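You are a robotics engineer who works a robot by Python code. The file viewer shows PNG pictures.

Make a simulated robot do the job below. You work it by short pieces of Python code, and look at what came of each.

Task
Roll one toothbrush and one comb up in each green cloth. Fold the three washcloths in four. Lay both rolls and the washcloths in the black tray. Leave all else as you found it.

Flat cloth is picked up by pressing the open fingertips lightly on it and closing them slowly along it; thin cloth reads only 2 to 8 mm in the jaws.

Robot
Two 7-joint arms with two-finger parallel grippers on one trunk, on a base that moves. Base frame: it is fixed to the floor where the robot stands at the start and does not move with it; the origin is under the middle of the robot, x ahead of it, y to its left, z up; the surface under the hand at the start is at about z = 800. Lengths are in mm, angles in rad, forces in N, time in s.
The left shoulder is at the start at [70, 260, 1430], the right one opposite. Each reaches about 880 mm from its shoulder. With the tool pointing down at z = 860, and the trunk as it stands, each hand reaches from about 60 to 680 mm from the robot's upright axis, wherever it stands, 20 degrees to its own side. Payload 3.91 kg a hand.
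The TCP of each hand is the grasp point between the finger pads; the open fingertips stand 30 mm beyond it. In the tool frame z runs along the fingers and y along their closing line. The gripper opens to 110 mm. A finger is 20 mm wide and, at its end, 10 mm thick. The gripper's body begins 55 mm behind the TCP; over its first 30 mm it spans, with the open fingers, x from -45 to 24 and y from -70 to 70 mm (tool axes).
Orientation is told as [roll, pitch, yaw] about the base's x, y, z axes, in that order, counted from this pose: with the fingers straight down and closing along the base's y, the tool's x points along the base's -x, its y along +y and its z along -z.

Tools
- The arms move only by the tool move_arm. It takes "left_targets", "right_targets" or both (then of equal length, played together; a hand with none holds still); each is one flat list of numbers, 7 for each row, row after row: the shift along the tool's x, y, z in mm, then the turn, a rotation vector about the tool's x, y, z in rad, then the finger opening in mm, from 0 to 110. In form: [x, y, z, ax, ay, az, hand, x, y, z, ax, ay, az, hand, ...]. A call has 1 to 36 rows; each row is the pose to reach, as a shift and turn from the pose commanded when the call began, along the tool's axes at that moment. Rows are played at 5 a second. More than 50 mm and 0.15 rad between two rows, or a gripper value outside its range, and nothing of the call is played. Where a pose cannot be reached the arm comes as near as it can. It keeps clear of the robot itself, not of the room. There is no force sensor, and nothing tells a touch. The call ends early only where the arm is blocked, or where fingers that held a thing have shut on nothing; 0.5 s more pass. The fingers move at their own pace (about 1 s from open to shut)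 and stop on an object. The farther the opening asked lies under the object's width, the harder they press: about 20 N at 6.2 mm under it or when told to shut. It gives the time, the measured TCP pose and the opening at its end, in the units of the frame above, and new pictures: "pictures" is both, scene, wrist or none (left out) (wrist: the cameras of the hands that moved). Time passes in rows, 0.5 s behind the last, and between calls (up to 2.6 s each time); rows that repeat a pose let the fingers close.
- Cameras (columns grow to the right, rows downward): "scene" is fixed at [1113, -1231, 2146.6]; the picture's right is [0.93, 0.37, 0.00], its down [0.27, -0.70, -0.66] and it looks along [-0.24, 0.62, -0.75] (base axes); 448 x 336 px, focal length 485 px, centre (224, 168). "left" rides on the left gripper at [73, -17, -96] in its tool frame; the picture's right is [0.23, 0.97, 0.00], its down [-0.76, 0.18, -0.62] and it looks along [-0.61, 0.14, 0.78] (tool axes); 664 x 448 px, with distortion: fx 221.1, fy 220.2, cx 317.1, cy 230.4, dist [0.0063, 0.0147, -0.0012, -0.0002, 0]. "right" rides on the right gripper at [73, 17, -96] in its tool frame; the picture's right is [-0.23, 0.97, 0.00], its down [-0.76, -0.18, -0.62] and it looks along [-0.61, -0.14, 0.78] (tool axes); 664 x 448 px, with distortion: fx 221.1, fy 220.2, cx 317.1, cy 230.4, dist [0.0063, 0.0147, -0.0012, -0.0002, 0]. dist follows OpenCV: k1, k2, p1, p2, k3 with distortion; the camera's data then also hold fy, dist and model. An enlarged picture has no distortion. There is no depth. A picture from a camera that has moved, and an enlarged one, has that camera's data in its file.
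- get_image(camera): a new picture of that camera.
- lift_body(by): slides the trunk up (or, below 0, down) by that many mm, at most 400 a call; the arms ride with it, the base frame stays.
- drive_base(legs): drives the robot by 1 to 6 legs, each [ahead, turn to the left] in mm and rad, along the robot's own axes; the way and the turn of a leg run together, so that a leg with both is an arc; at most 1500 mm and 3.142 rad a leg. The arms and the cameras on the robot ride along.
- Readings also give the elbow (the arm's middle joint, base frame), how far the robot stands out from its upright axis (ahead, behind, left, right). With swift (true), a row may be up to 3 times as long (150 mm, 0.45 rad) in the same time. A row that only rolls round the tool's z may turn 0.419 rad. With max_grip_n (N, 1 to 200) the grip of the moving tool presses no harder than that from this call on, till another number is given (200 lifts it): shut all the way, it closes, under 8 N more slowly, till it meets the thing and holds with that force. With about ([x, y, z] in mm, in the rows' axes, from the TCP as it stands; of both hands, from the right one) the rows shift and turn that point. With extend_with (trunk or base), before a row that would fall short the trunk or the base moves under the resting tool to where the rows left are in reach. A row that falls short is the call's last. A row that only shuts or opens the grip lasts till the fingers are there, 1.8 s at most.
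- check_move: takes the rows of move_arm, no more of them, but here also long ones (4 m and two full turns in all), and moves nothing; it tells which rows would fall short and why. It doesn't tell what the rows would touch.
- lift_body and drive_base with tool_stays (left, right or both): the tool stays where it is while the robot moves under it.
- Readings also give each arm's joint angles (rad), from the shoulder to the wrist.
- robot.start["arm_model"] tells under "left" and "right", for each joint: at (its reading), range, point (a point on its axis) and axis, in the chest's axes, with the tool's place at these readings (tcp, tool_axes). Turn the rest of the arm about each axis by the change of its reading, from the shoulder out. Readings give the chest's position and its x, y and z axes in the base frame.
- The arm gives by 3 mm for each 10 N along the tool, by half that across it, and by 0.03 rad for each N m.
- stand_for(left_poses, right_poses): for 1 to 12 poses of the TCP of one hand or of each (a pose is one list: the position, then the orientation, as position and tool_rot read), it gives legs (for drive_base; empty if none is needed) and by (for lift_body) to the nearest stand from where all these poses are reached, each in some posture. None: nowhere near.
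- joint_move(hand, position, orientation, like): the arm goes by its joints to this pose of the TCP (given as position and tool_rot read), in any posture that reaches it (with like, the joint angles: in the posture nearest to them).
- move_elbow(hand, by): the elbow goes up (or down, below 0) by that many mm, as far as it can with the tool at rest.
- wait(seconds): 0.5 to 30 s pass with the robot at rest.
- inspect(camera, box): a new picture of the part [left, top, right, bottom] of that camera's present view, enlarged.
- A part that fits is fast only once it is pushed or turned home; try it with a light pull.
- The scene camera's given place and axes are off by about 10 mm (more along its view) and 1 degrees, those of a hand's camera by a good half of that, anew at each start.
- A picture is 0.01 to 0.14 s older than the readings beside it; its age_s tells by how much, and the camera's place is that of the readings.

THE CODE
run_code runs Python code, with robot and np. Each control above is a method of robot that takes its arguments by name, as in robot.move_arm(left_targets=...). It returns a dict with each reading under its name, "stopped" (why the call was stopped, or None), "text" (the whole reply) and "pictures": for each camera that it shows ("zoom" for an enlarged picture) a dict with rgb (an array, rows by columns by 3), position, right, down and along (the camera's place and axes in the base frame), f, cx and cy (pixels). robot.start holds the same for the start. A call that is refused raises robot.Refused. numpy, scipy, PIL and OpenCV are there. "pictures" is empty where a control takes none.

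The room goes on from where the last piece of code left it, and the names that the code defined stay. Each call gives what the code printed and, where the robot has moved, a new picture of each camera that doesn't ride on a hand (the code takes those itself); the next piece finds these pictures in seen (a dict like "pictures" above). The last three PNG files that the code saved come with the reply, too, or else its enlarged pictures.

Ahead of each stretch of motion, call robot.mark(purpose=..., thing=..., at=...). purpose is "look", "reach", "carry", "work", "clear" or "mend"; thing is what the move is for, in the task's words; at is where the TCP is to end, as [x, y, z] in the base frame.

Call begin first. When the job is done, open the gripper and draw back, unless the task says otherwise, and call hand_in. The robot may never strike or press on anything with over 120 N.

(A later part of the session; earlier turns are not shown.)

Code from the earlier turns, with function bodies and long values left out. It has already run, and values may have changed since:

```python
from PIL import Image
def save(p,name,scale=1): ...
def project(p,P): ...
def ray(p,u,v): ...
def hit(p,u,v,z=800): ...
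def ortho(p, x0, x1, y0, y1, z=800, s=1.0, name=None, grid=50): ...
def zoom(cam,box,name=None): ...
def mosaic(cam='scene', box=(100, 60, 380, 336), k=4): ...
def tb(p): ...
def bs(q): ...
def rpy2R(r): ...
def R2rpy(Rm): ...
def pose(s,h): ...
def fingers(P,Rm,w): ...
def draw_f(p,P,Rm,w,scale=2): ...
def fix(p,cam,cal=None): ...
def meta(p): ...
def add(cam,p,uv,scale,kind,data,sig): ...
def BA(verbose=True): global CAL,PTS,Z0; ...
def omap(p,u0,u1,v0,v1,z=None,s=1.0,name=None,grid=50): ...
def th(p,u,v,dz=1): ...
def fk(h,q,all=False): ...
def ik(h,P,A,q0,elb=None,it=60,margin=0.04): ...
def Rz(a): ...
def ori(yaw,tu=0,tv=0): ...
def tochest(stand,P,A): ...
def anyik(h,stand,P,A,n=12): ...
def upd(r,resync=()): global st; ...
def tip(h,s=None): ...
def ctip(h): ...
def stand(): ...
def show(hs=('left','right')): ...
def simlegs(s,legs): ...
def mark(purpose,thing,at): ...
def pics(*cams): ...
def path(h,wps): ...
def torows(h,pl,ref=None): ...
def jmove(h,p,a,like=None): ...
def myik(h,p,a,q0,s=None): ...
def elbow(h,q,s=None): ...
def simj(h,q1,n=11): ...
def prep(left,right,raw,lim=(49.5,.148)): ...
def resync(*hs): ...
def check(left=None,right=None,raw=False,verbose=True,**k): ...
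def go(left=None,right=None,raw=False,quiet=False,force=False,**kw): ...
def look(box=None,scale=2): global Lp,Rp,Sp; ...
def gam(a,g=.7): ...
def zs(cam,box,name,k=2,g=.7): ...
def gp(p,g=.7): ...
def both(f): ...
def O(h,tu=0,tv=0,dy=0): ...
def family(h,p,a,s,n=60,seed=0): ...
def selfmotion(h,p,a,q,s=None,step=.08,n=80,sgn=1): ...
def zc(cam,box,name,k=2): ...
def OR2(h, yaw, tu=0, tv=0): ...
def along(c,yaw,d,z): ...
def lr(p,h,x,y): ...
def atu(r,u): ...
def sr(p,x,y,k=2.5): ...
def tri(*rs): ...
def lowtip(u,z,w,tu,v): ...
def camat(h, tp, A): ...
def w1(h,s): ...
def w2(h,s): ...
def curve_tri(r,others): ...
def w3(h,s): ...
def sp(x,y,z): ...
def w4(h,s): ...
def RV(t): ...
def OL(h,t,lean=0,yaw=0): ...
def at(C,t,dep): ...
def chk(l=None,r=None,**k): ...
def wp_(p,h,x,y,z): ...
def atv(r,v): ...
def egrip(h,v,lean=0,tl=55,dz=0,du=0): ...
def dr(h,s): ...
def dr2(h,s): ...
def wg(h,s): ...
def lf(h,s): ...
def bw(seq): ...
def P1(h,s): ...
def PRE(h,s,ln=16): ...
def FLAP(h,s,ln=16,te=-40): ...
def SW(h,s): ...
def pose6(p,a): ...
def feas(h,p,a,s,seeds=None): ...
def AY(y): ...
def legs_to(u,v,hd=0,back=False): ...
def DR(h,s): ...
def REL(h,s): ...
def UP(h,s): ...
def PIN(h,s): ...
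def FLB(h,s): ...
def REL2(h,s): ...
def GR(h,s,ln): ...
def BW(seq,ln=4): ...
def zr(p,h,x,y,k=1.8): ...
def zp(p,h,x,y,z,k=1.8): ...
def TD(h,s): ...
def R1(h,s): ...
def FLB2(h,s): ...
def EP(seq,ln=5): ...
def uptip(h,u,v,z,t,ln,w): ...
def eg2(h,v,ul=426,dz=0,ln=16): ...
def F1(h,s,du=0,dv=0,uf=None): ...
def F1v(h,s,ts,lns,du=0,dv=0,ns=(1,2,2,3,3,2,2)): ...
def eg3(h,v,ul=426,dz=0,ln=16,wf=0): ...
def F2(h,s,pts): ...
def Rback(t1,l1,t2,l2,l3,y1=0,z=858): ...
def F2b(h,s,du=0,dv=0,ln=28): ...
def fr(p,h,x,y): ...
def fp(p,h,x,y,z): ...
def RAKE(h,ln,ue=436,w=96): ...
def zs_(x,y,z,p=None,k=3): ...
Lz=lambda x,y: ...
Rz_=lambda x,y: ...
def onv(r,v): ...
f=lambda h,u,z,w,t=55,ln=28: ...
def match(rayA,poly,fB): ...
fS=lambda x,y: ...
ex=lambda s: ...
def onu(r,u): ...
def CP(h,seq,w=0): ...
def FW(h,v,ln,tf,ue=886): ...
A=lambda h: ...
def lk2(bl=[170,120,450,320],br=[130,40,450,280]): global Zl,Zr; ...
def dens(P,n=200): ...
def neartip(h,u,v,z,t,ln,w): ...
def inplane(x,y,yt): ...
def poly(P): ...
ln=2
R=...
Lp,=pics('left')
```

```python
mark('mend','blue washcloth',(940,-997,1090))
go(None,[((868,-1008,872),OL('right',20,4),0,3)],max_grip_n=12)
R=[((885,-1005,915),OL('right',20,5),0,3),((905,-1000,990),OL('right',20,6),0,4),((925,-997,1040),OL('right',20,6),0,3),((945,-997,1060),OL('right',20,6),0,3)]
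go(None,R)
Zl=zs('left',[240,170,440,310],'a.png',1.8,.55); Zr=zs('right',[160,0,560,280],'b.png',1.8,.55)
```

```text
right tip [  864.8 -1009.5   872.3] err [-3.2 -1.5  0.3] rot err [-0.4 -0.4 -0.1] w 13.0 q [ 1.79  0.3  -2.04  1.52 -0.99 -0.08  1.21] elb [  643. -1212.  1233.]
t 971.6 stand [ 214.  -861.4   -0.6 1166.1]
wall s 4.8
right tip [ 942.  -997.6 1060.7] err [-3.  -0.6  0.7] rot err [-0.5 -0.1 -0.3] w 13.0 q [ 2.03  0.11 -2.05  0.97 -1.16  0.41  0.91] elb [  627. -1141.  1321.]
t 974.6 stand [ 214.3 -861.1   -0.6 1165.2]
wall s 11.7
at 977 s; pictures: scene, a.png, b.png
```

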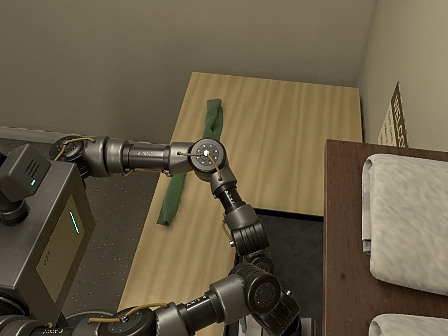

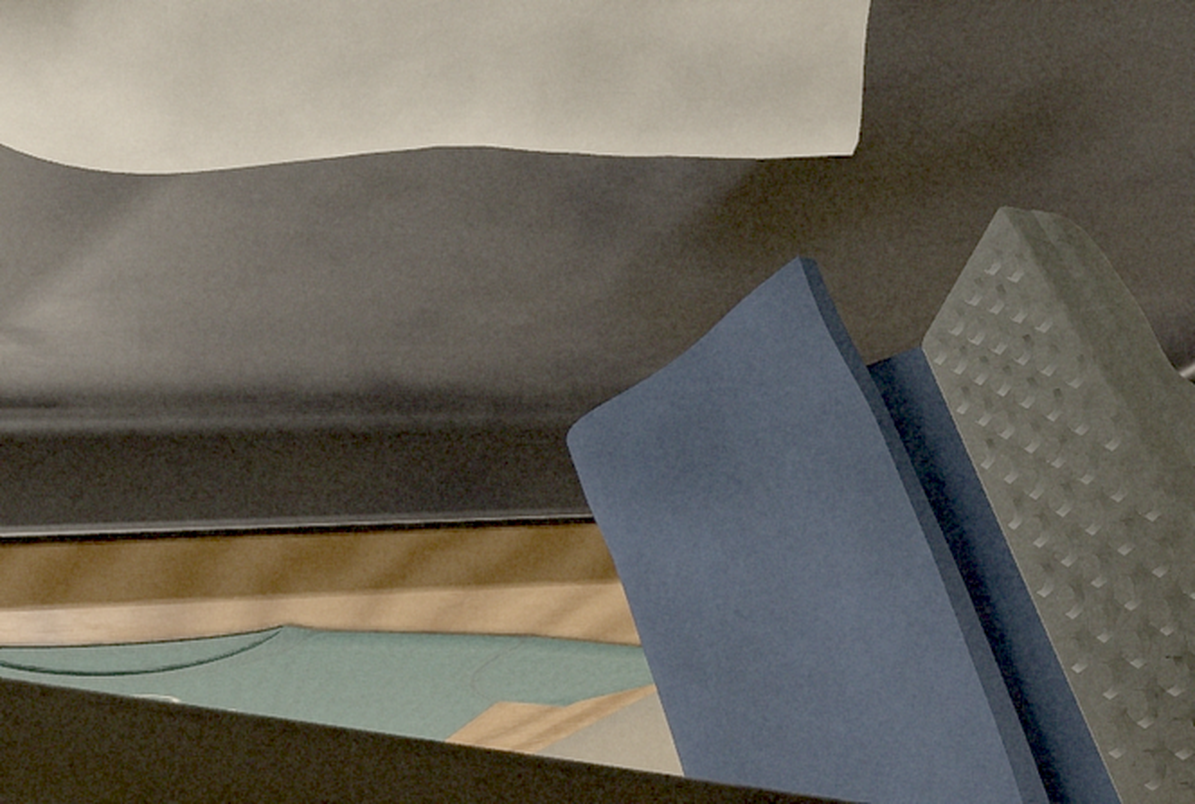

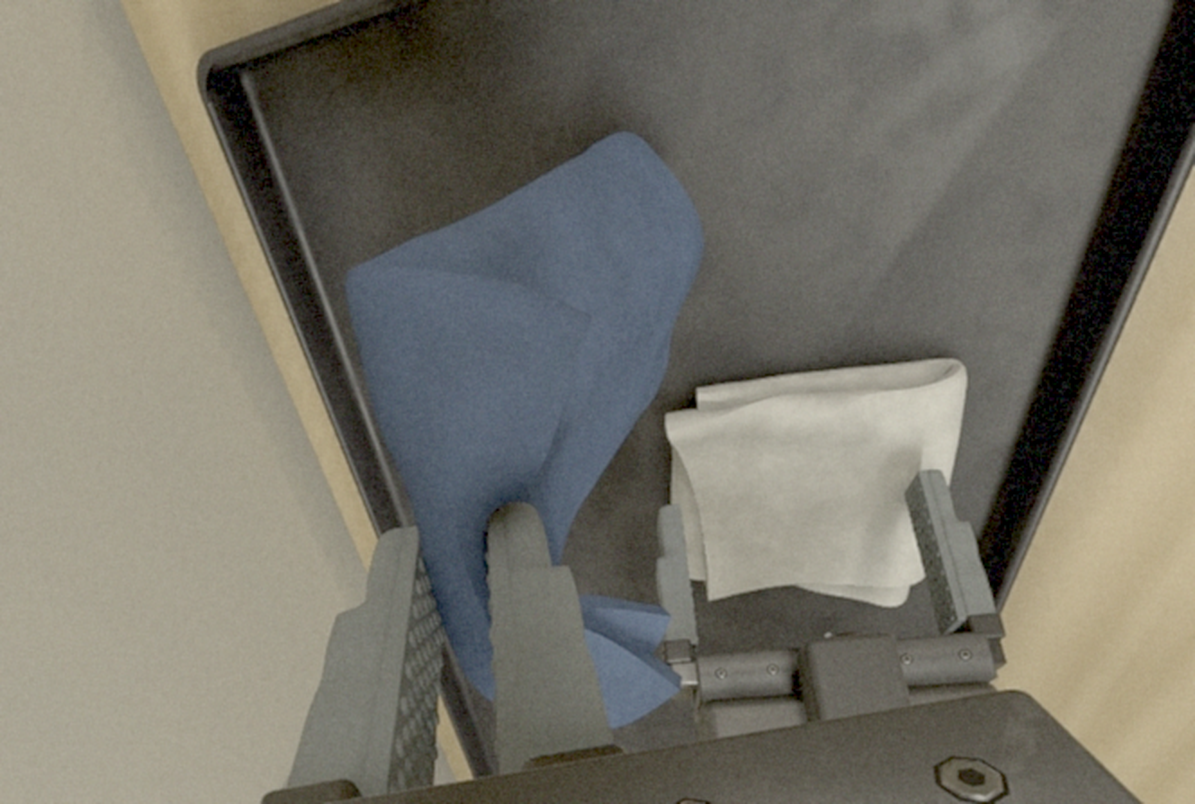

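```python
RD=dens([(625,132),(660,160),(690,200),(702,240),(690,290),(670,350),(660,395),(620,455),(580,510),(560,560)])
for n,(x,y) in dict(L3=(803,258),mid=(690,350),closed=(568,435)).items():
    r1=zr(Zl,'left',x,y); res=sorted(((tri(r1,zr(Zr,'right',a,b)),(round(a),round(b))) for a,b in RD),key=lambda t:t[0][1][0]); print(n,res[0],res[8])
for v in (-935,-950,-965): print(onv(zr(Zl,'left',803,258),v))
for v in (-1050,-1065): print(onv(zr(Zl,'left',568,435),v))
print('white',[zp(Zr,'right',x,y,z) for x,y,z in [(708,600,821),(690,580,815),(697,387,815),(666,413,835),(966,375,820),(922,580,821),(905,603,820)]])
```

```text
L3 ((array([ 929.2, -933.8,  840. ]), [0.1, 0.1]), (661, 392)) ((array([ 929.6, -931.1,  841.6]), [1.6, 1.6]), (656, 400))
mid ((array([ 920.6, -963.1,  842.8]), [0.2, 0.2]), (677, 329)) ((array([ 920.5, -966. ,  841.4]), [1.5, 1.5]), (680, 320))
closed ((array([  910. , -1002.7,   843.8]), [0.9, 0.9]), (698, 227)) ((array([  911.5, -1006.8,   842.3]), [1.0, 1.0]), (695, 216))
[ 930.1 -935.   839.3]
[ 939.  -950.   831.1]
[ 947.8 -965.   822.9]
[  924.5 -1050.    826.3]
[  929.5 -1065.    820.8]
white [array([ 907.2, -783.1,  821. ]), array([ 918.9, -794.9,  815. ]), array([ 914.1, -923.5,  815. ]), array([ 927.6, -920.2,  835. ]), array([ 797.3, -919.3,  820. ]), array([ 791.4, -801.6,  821. ]), array([ 796.3, -783.3,  820. ])]
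at 977 s; pictures: none, as the robot has not moved
```

```python
mark('mend','blue washcloth',(835,-1003,1005))
R=[((978,-1003,1048),OL('right',22,4),0,3),((978,-1003,1033),OL('right',22,4),0,1),((930,-1003,1018),OL('right',22,4),0,2),((880,-1003,1002),OL('right',22,4),0,2)]
go(None,R)
Zl=zs('left',[220,170,420,310],'a.png',1.8,.55); Zr=zs('right',[160,0,560,280],'b.png',1.8,.55)
```

```text
right tip [  877.1 -1004.1  1002.6] err [-2.9 -1.1  0.6] rot err [-0.2 -0.1 -0.3] w 9.4 q [ 2.    0.29 -1.95  1.49 -1.14  0.09  1.2 ] elb [  622. -1208.  1308.]
t 979.9 stand [ 214.1 -861.1   -0.6 1165.5]
wall s 11.6
at 980 s; pictures: scene, a.png, b.png
```

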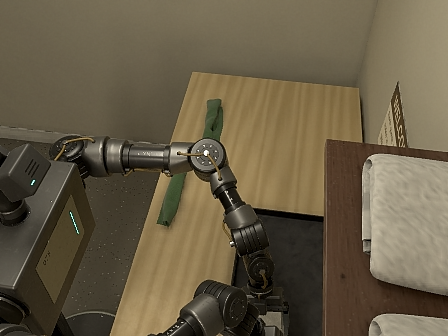

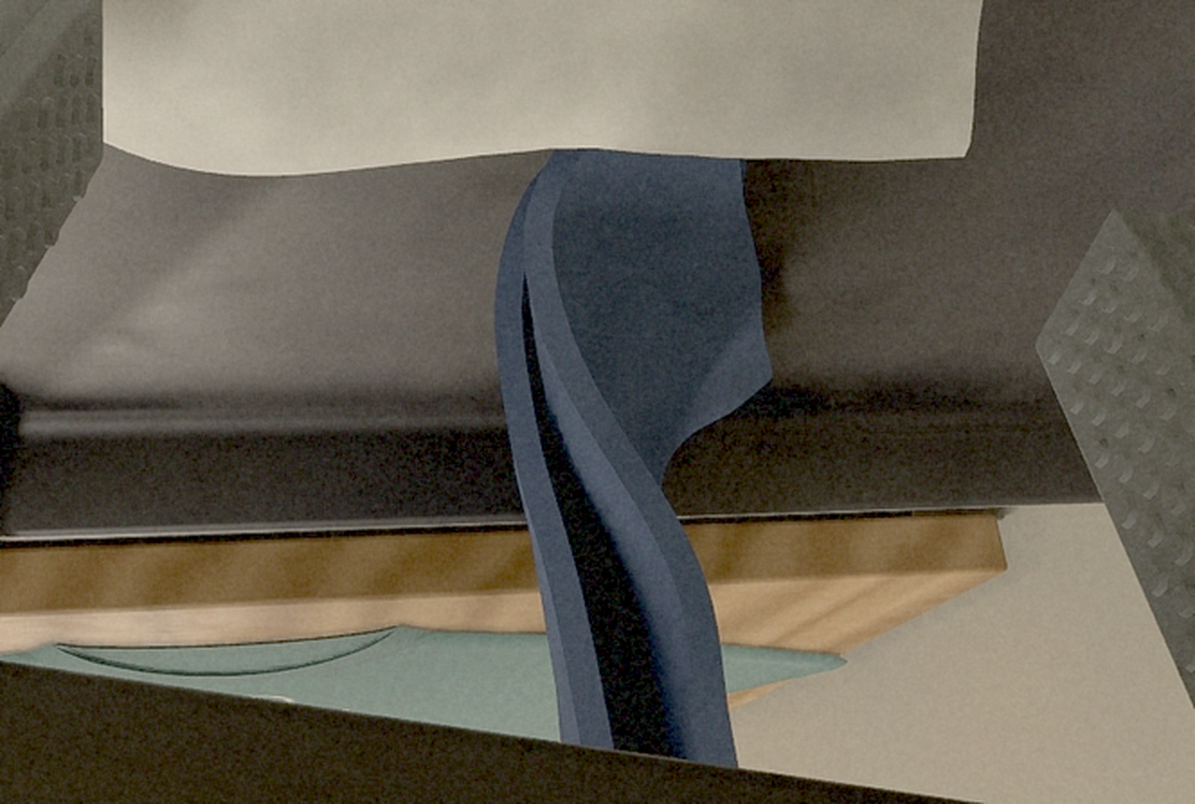

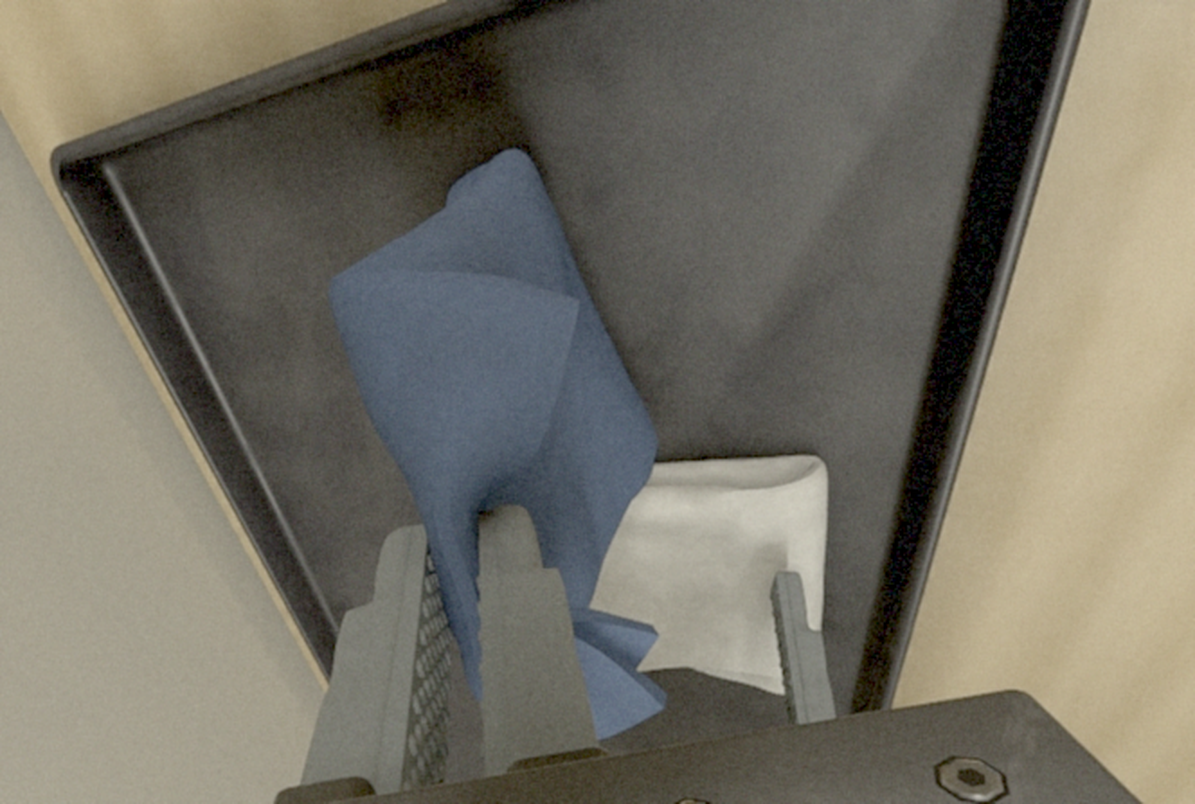

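```python
mark('mend','blue washcloth',(805,-1003,955))
R=[((838,-1003,977),OL('right',20,4),0,3),((810,-1003,928),OL('right',12,4),0,4)]
go(None,R)
Zl=zs('left',[190,170,410,310],'a.png',1.8,.55); Zr=zs('right',[130,0,530,280],'b.png',1.8,.55)
```

```text
right tip [  806.9 -1003.7   928.5] err [-3.1 -0.7  0.5] rot err [-0.3  0.1 -0.3] w 9.1 q [ 1.9   0.33 -1.96  1.66 -1.15  0.1   1.32] elb [  631. -1221.  1274.]
t 982.1 stand [ 214.1 -861.4   -0.6 1166.4]
wall s 8.3
at 982 s; pictures: scene, a.png, b.png
```

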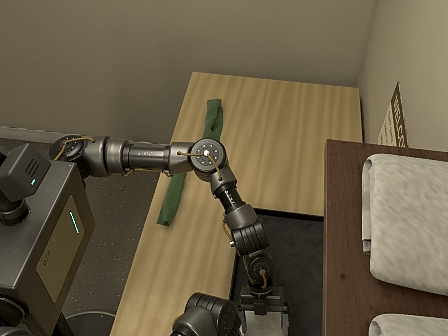

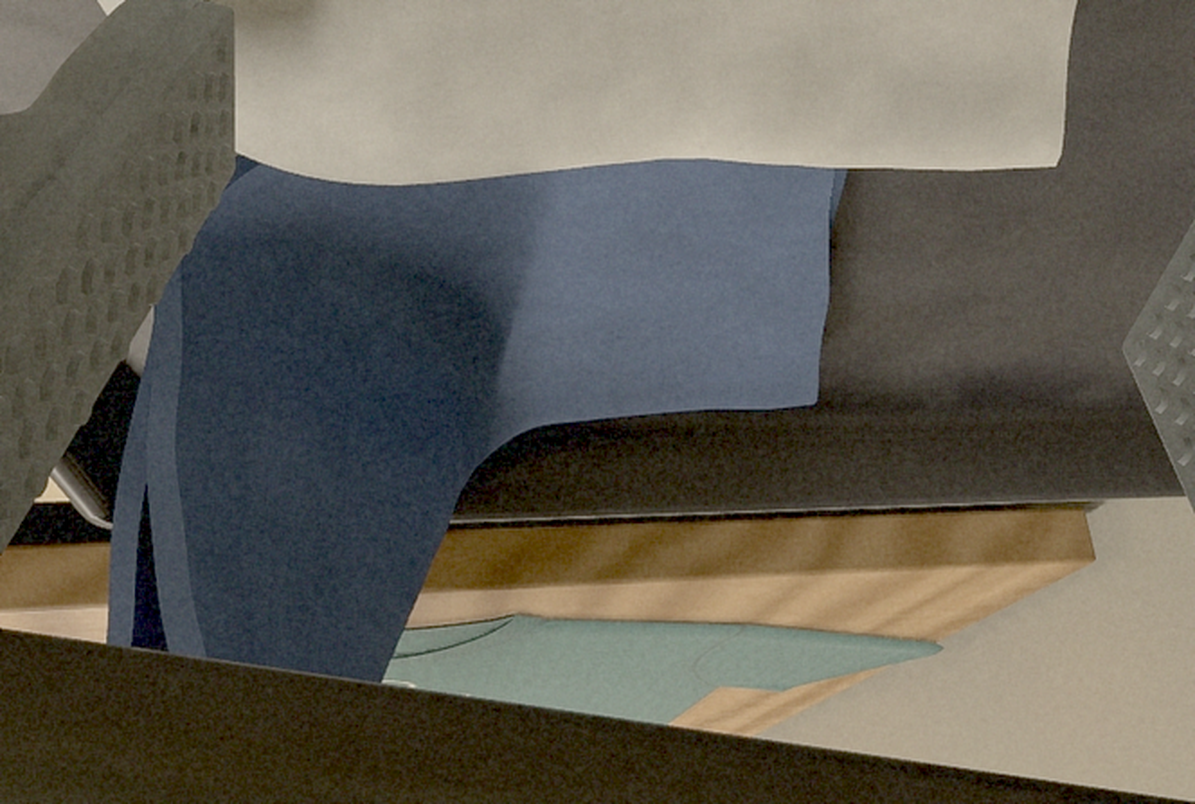

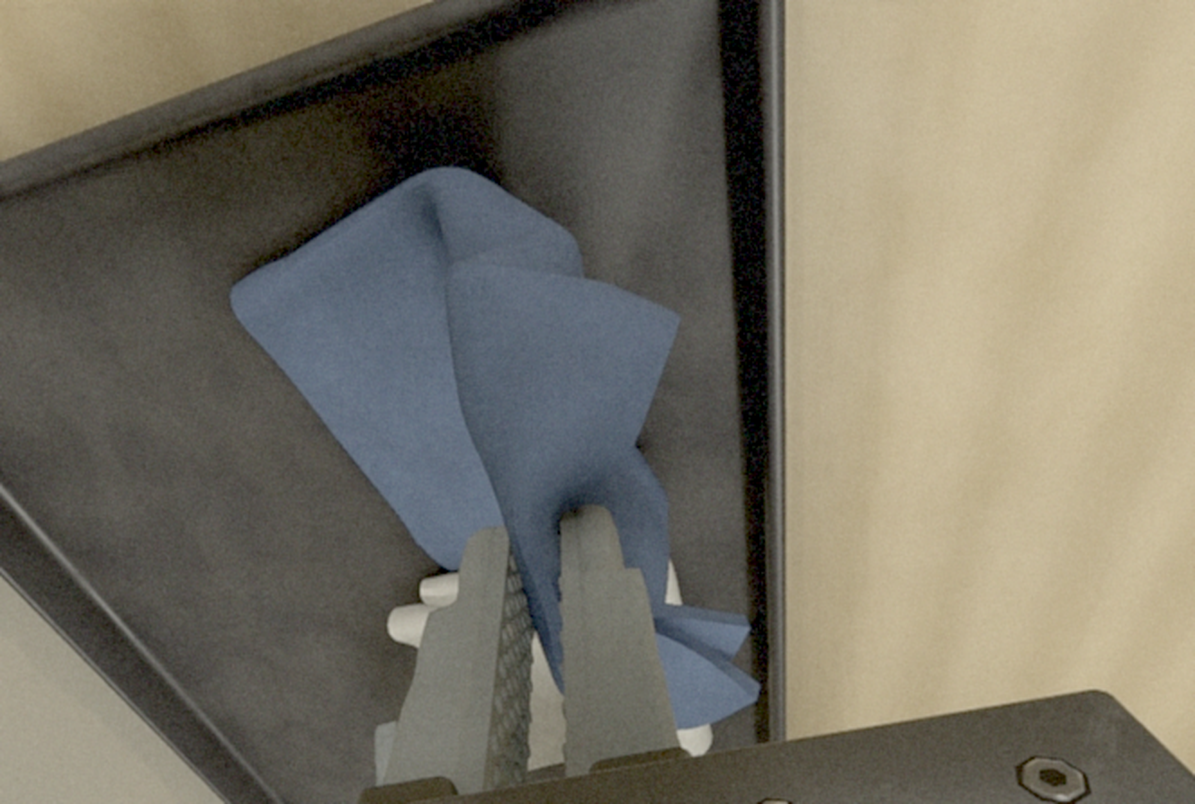

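```python
print('closed',tri(zr(Zl,'left',815,403),zr(Zr,'right',232,295)))
print('edge',[zp(Zr,'right',x,y,812) for x,y in [(300,395),(380,492),(440,565)]],[zp(Zl,'left',x,y,812) for x,y in [(835,170),(828,260)]],zp(Zl,'left',848,170,807))
print('closed side',[zp(Zr,'right',x,y,815) for x,y in [(300,247),(380,195),(440,168)]])
print('open side',[onv(zr(Zl,'left',x,y),-935) for x,y in [(260,165),(200,240),(178,330)]])
Lp,=pics('left'); Image.fromarray(gam(Lp['rgb'],.7)).resize((1328,896),Image.LANCZOS).save('a.png')
```

```text
closed (array([  933.7, -1051.2,   816.9]), [0.6, 0.6])
edge [array([  929.7, -1013.4,   812. ]), array([ 915. , -968.8,  812. ]), array([ 902.1, -929.1,  812. ])] [array([ 907.8, -948.8,  812. ]), array([ 917.2, -983.1,  812. ])] [ 913.6 -956.3  807. ]
closed side [array([  901.1, -1059.1,   815. ]), array([  867.6, -1066.2,   815. ]), array([  846.3, -1068.4,   815. ])]
open side [array([ 809.4, -935. ,  823.2]), array([ 801.7, -935. ,  836.5]), array([ 799.7, -935. ,  851.1])]
at 982 s; pictures: a.png
```

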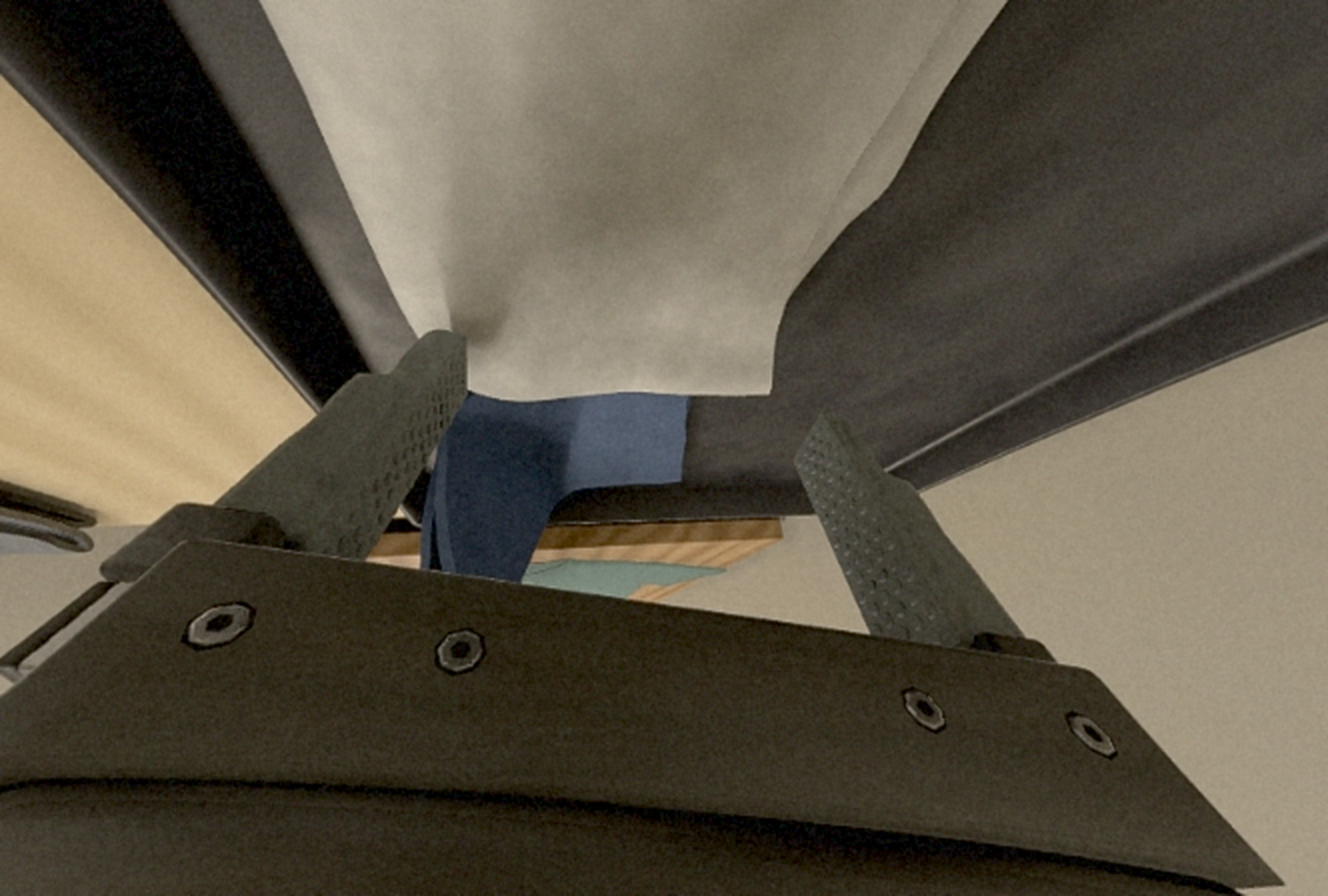

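```python
mark('work','blue washcloth',(864,-997,866))
R2=[((808,-996,900),OL('right',5,4,6),0,3),((836,-996,868),OL('right',-2,4,12),0,4),((866,-997,838),OL('right',-5,4,16),0,4)]
print(chk(None,R2))
go(None,R2)
Zl=zs('left',[190,170,410,310],'a.png',1.8,.55); Zr=zs('right',[130,0,530,280],'b.png',1.8,.55)
```

```text
(True, '11 rows: every row is in reach')
right tip [ 863.4 -999.2  838.3] err [-2.6 -2.2  0.3] rot err [-0.2 -0.1 -0.4] w 8.8 q [ 1.69 -0.04 -2.3   0.77 -1.14  0.7   0.61] elb [  658. -1087.  1191.]
t 985.2 stand [ 214.  -861.3   -0.6 1166.4]
wall s 11.3
at 985 s; pictures: scene, a.png, b.png
```

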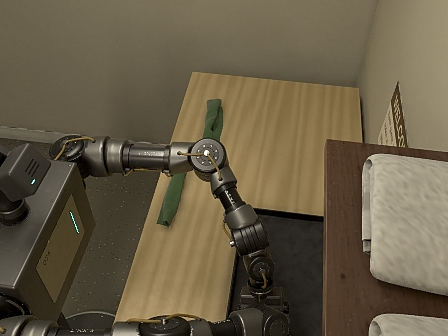

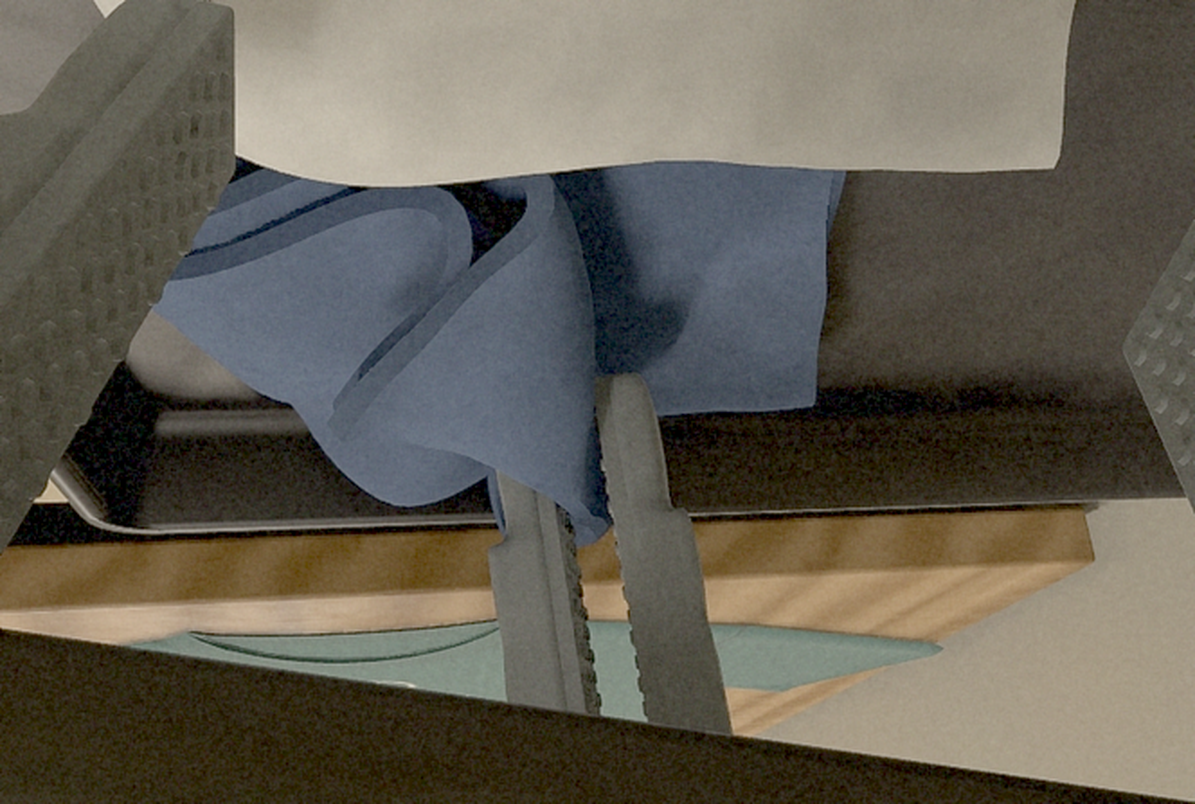

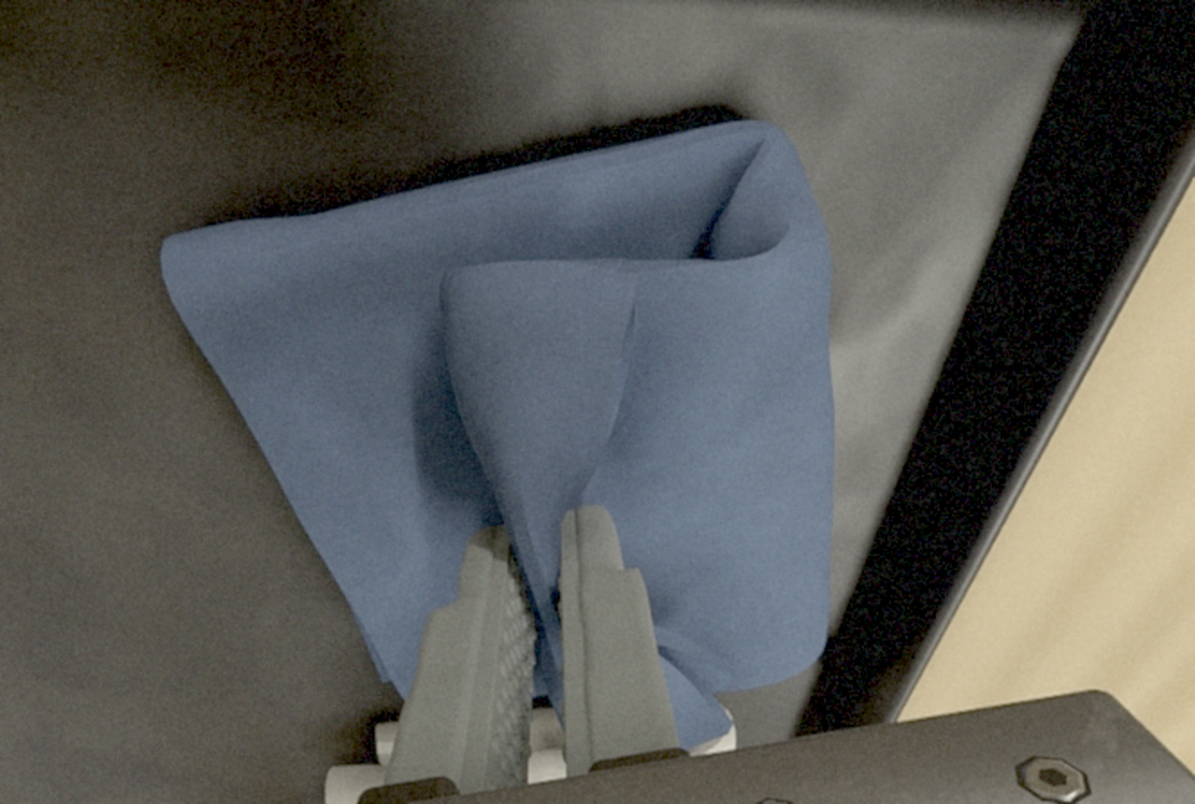

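```python
print('L1 corner',tri(zr(Zl,'left',335,438),zr(Zr,'right',731,735)))
print('closed corner',tri(zr(Zl,'left',490,480),zr(Zr,'right',635,275)))
print('spine closed top',tri(zr(Zl,'left',420,505),zr(Zr,'right',760,258)))
print('spine',[zp(Zr,'right',x,y,820) for x,y in [(790,150),(832,300),(833,500),(825,655)]])
print('bottom',[zp(Zr,'right',x,y,z) for x,y,z in [(163,255,815),(383,680,807),(400,692,812),(500,170,812),(740,122,812)]])
print('top closed side',[[zp(Zr,'right',x,y,z) for z in (825,835,845)] for x,y in [(445,280),(640,259)]])
for v in (-930,-940):
    P=[onv(zr(Zl,'left',x,y),v) for x,y in [(230,215),(300,180),(420,165),(520,178),(540,205),(490,262),(410,345),(335,428)]]
    print(v,P[0],P[2],P[4],P[-1],'end at',P[0][0]+poly(P))
    P=[onv(zr(Zl,'left',x,y),v) for x,y in [(200,262),(300,228),(400,198),(450,210),(462,255),(420,305),(360,378)]]
    print(v,P[0],P[2],P[4],P[-1],'end at',P[0][0]+poly(P))
```

```text
L1 corner (array([ 819.4, -960.3,  858.5]), [0.1, 0.1])
closed corner (array([  849.2, -1052.8,   835.6]), [0.1, 0.1])
spine closed top (array([  831.3, -1056.5,   840.8]), [1.6, 1.6])
spine [array([  819.9, -1070.1,   820. ]), array([  804.3, -1046.7,   820. ]), array([  789.5, -1002.3,   820. ]), array([ 775.2, -951. ,  820. ])]
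bottom [array([  932.9, -1050.7,   815. ]), array([ 909.6, -937.2,  807. ]), array([ 904.1, -936.4,  812. ]), array([  870.9, -1065.1,   812. ]), array([  827.2, -1073.6,   812. ])]
top closed side [[array([  881.7, -1049.6,   825. ]), array([  881.4, -1051.3,   835. ]), array([  881. , -1053.1,   845. ])], [array([  846.1, -1053.7,   825. ]), array([  848.4, -1055.1,   835. ]), array([  850.6, -1056.6,   845. ])]]
-930 [ 806.3 -930.   835.2] [ 833.1 -930.   825.7] [ 851.  -930.   832.4] [ 821.6 -930.   868.3] end at 902.4580363390512
-930 [ 802.8 -930.   842.9] [ 830.1 -930.   831.7] [ 839.1 -930.   841.3] [ 824.8 -930.   860.9] end at 872.0834418053374
-940 [ 804.6 -940.   829.3] [ 833.1 -940.   819.3] [ 852.1 -940.   826.3] [ 820.9 -940.   864.5] end at 906.7363091121182
-940 [ 800.9 -940.   837.5] [ 830.  -940.   825.6] [ 839.5 -940.   835.7] [ 824.3 -940.   856.6] end at 874.4453404467317
at 985 s; pictures: none, as the robot has not moved
```

```python
def ntY(h,u,v,z,t,ln,w,yaw):
    A=OL(h,t,ln,yaw); c=A[:,1]*np.sign(A[0,1])
    p=np.array([u,v,z+10*np.sin(np.radians(ln))*np.cos(np.radians(t))])+c*w/2
    return (tuple(p),A,w)
mark('clear','blue washcloth',(945,-985,895))
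R=[((873,-1005,836),OL('right',-5,4,19),0,2),((873,-1005,829),OL('right',-3,4,19),0,2),ntY('right',868,-1006,828,2,4,24,18)+(3,),ntY('right',868,-1006,831,5,4,60,17)+(3,),ntY('right',895,-1000,829,9,4,60,15)+(3,),ntY('right',915,-996,829,15,4,60,13)+(3,),ntY('right',915,-996,862,22,4,60,8)+(2,)]
print(chk(None,R))
go(None,R)
Zl=zs('left',[190,170,410,310],'a.png',1.8,.55); Zr=zs('right',[200,0,600,280],'b.png',1.8,.55)
```

```text
(True, '18 rows: every row is in reach')
right tip [ 940.2 -993.8  875.1] err [-2.3 -1.7  1.2] rot err [-0.4 -0.1 -0.4] w 59.5 q [ 1.72  0.19 -2.03  1.12 -0.93  0.07  0.85] elb [  655. -1171.  1210.]
t 989.3 stand [ 214.1 -861.6   -0.6 1166.4]
wall s 13.9
at 989 s; pictures: scene, a.png, b.png
```

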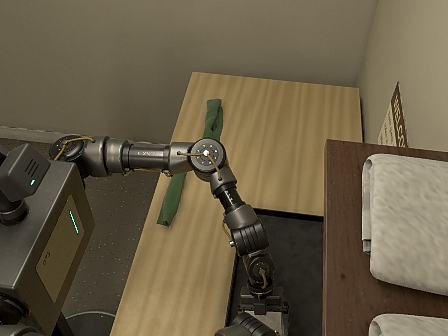

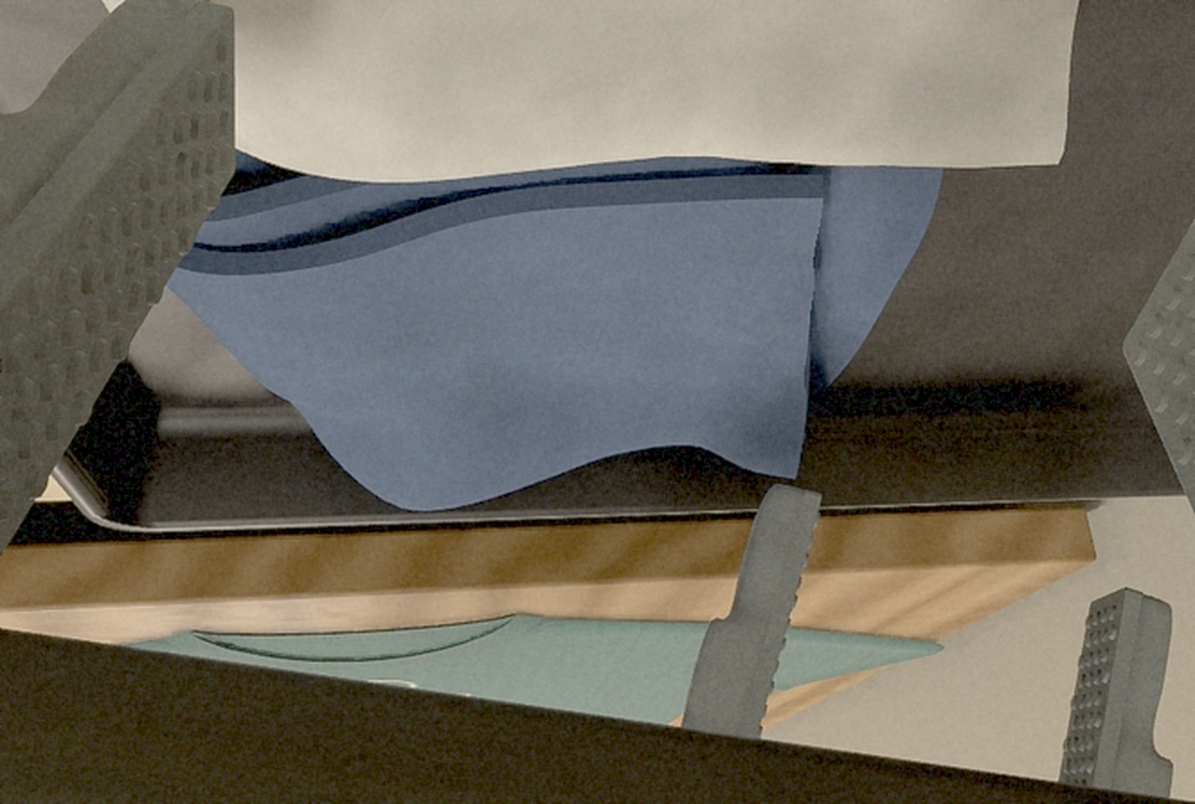

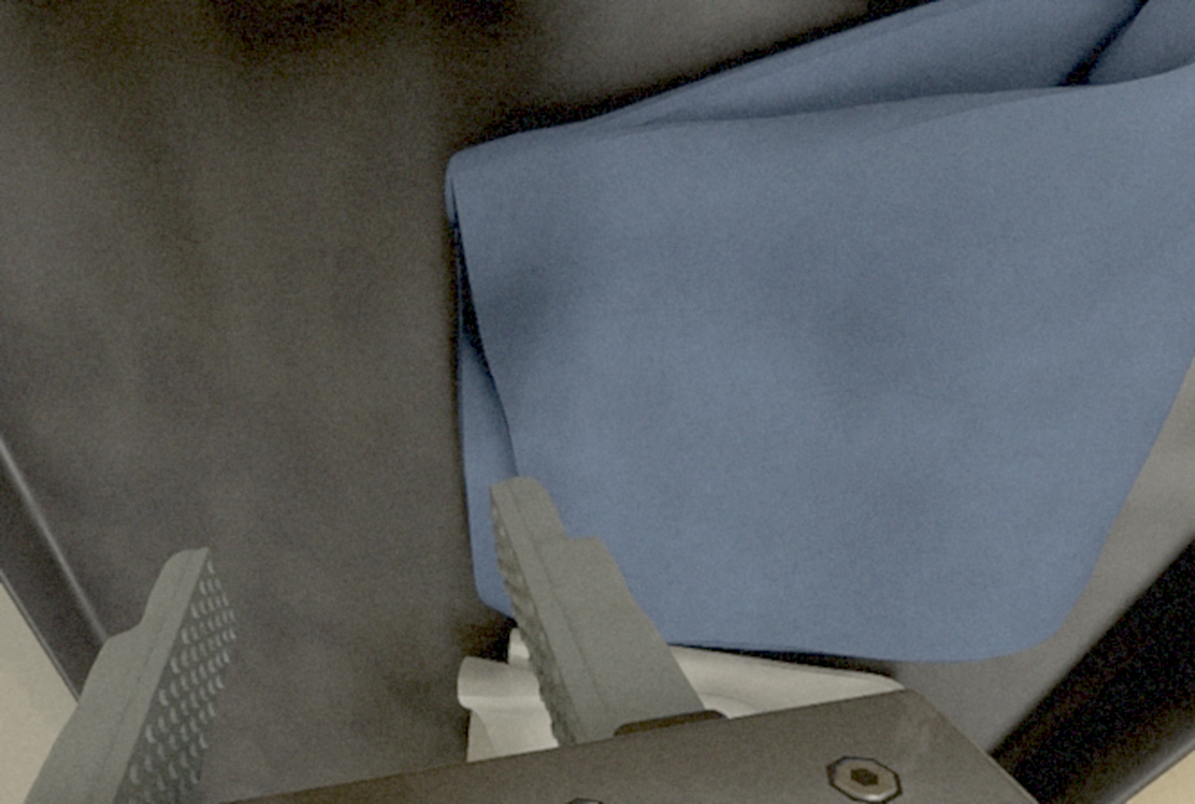

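```python
print('closed top',tri(zr(Zl,'left',796,478),zr(Zr,'right',450,160)))
print('L2 corner',[zp(Zl,'left',822,198,z) for z in (819,822,825)])
print('L1 edge',[zp(Zl,'left',x,y,815) for x,y in [(941,170),(925,235),(880,315)]],[zp(Zr,'right',x,y,815) for x,y in [(478,595),(510,615),(462,440)]])
print('spine',tri(zr(Zl,'left',420,510),zr(Zr,'right',1110,83)),[zp(Zr,'right',x,y,830) for x,y in [(1050,640),(950,660),(1190,370)]])
Zr2=zs('right',[330,170,450,260],'b.png',2,.55)
Zl2=zs('left',[300,180,390,240],'a.png',2,.5)
```

```text
closed top (array([  928.2, -1056.8,   835.8]), [0.1, 0.1])
L2 corner [array([ 903.7, -947.3,  819. ]), array([ 901.8, -942.4,  822. ]), array([ 899.8, -937.6,  825. ])]
L1 edge [array([ 925.8, -943.1,  815. ]), array([ 932. , -966.7,  815. ]), array([  935.5, -1003.1,   815. ])] [array([ 926.6, -937.4,  815. ]), array([ 915.6, -930.8,  815. ]), array([ 931.7, -991.6,  815. ])]
spine (array([  834.8, -1060.6,   839.2]), [2.1, 2.1]) [array([ 791.3, -960.7,  830. ]), array([ 805.8, -950.7,  830. ]), array([  802.4, -1020.6,   830. ])]
at 989 s; pictures: b.png, a.png
```

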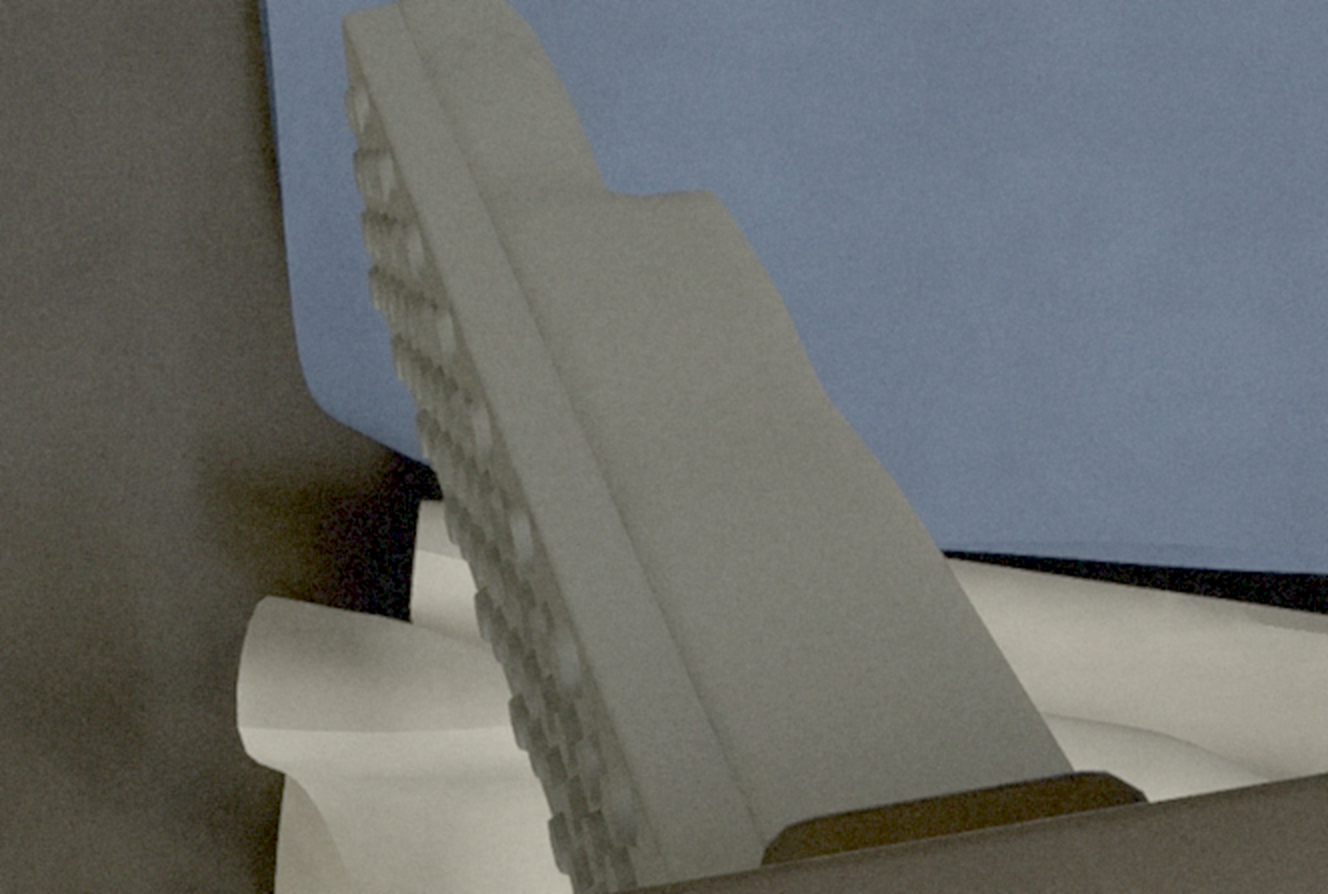

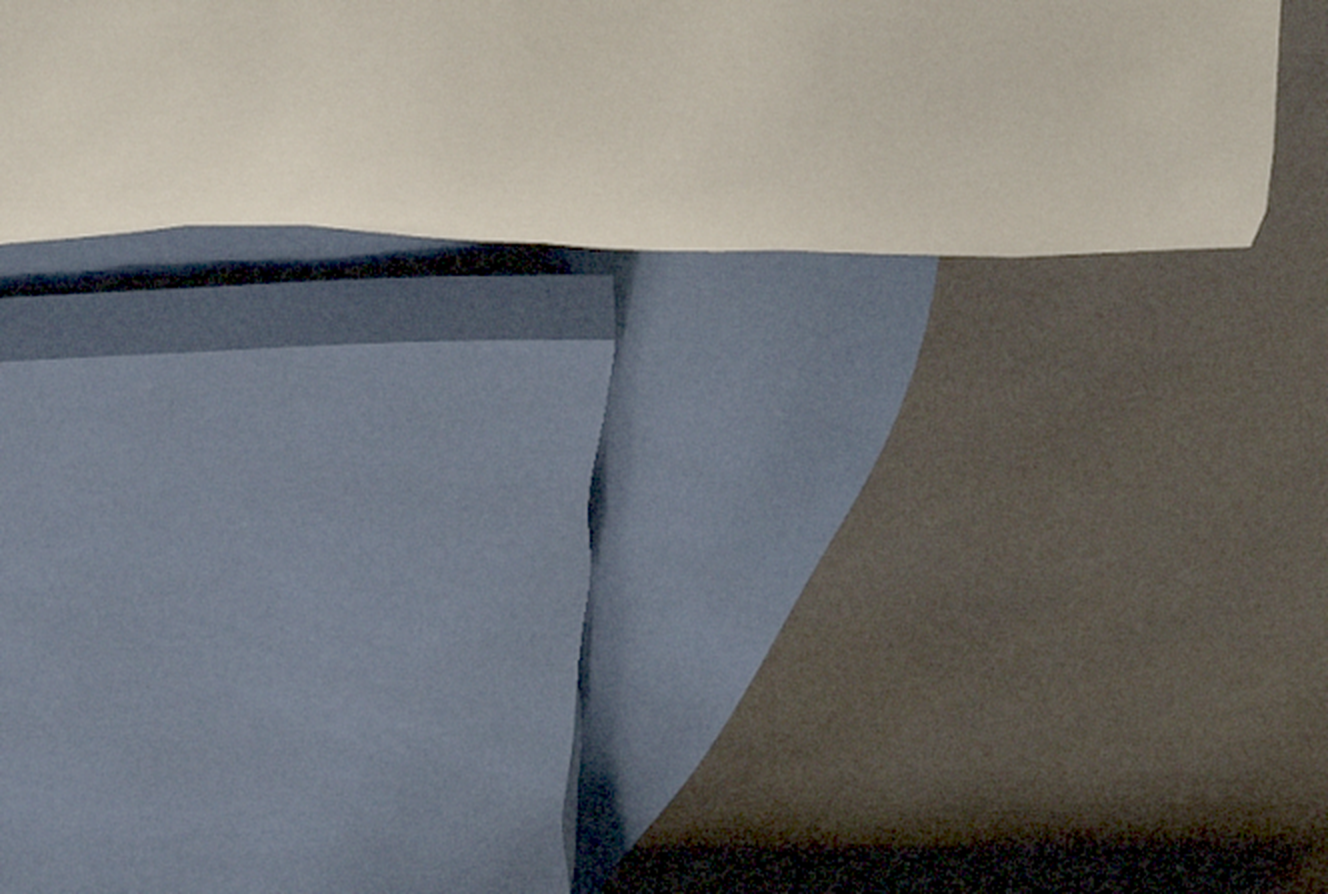

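```python
mark('clear','blue washcloth',(930,-994,1085))
r=robot.lift_body(by=180); upd(r,('left','right')); show()
Zl=zs('left',[220,20,420,160],'a.png',1.8,.55); Zr=zs('right',[300,60,500,200],'b.png',1.8,.55)
Sp=zs('scene',[225,290,305,336],'c.png',2.5)
```

```text
left tip [ 866.9 -883.3 1039.8] err [0. 0. 0.] rot err [0. 0. 0.] w 104.3 q [ 1.69  0.14 -2.01  1.27 -0.69  0.21  1.23] elb [ 665. -580. 1375.]
right tip [ 940.2 -994.5 1053.6] err [0. 0. 0.] rot err [0. 0. 0.] w 59.5 q [ 1.72  0.19 -2.01  1.12 -0.94  0.07  0.84] elb [  654. -1172.  1387.]
t 991.9 stand [ 214.7 -861.4   -0.6 1343.3]
at 992 s; pictures: scene, a.png, b.png, c.png
```

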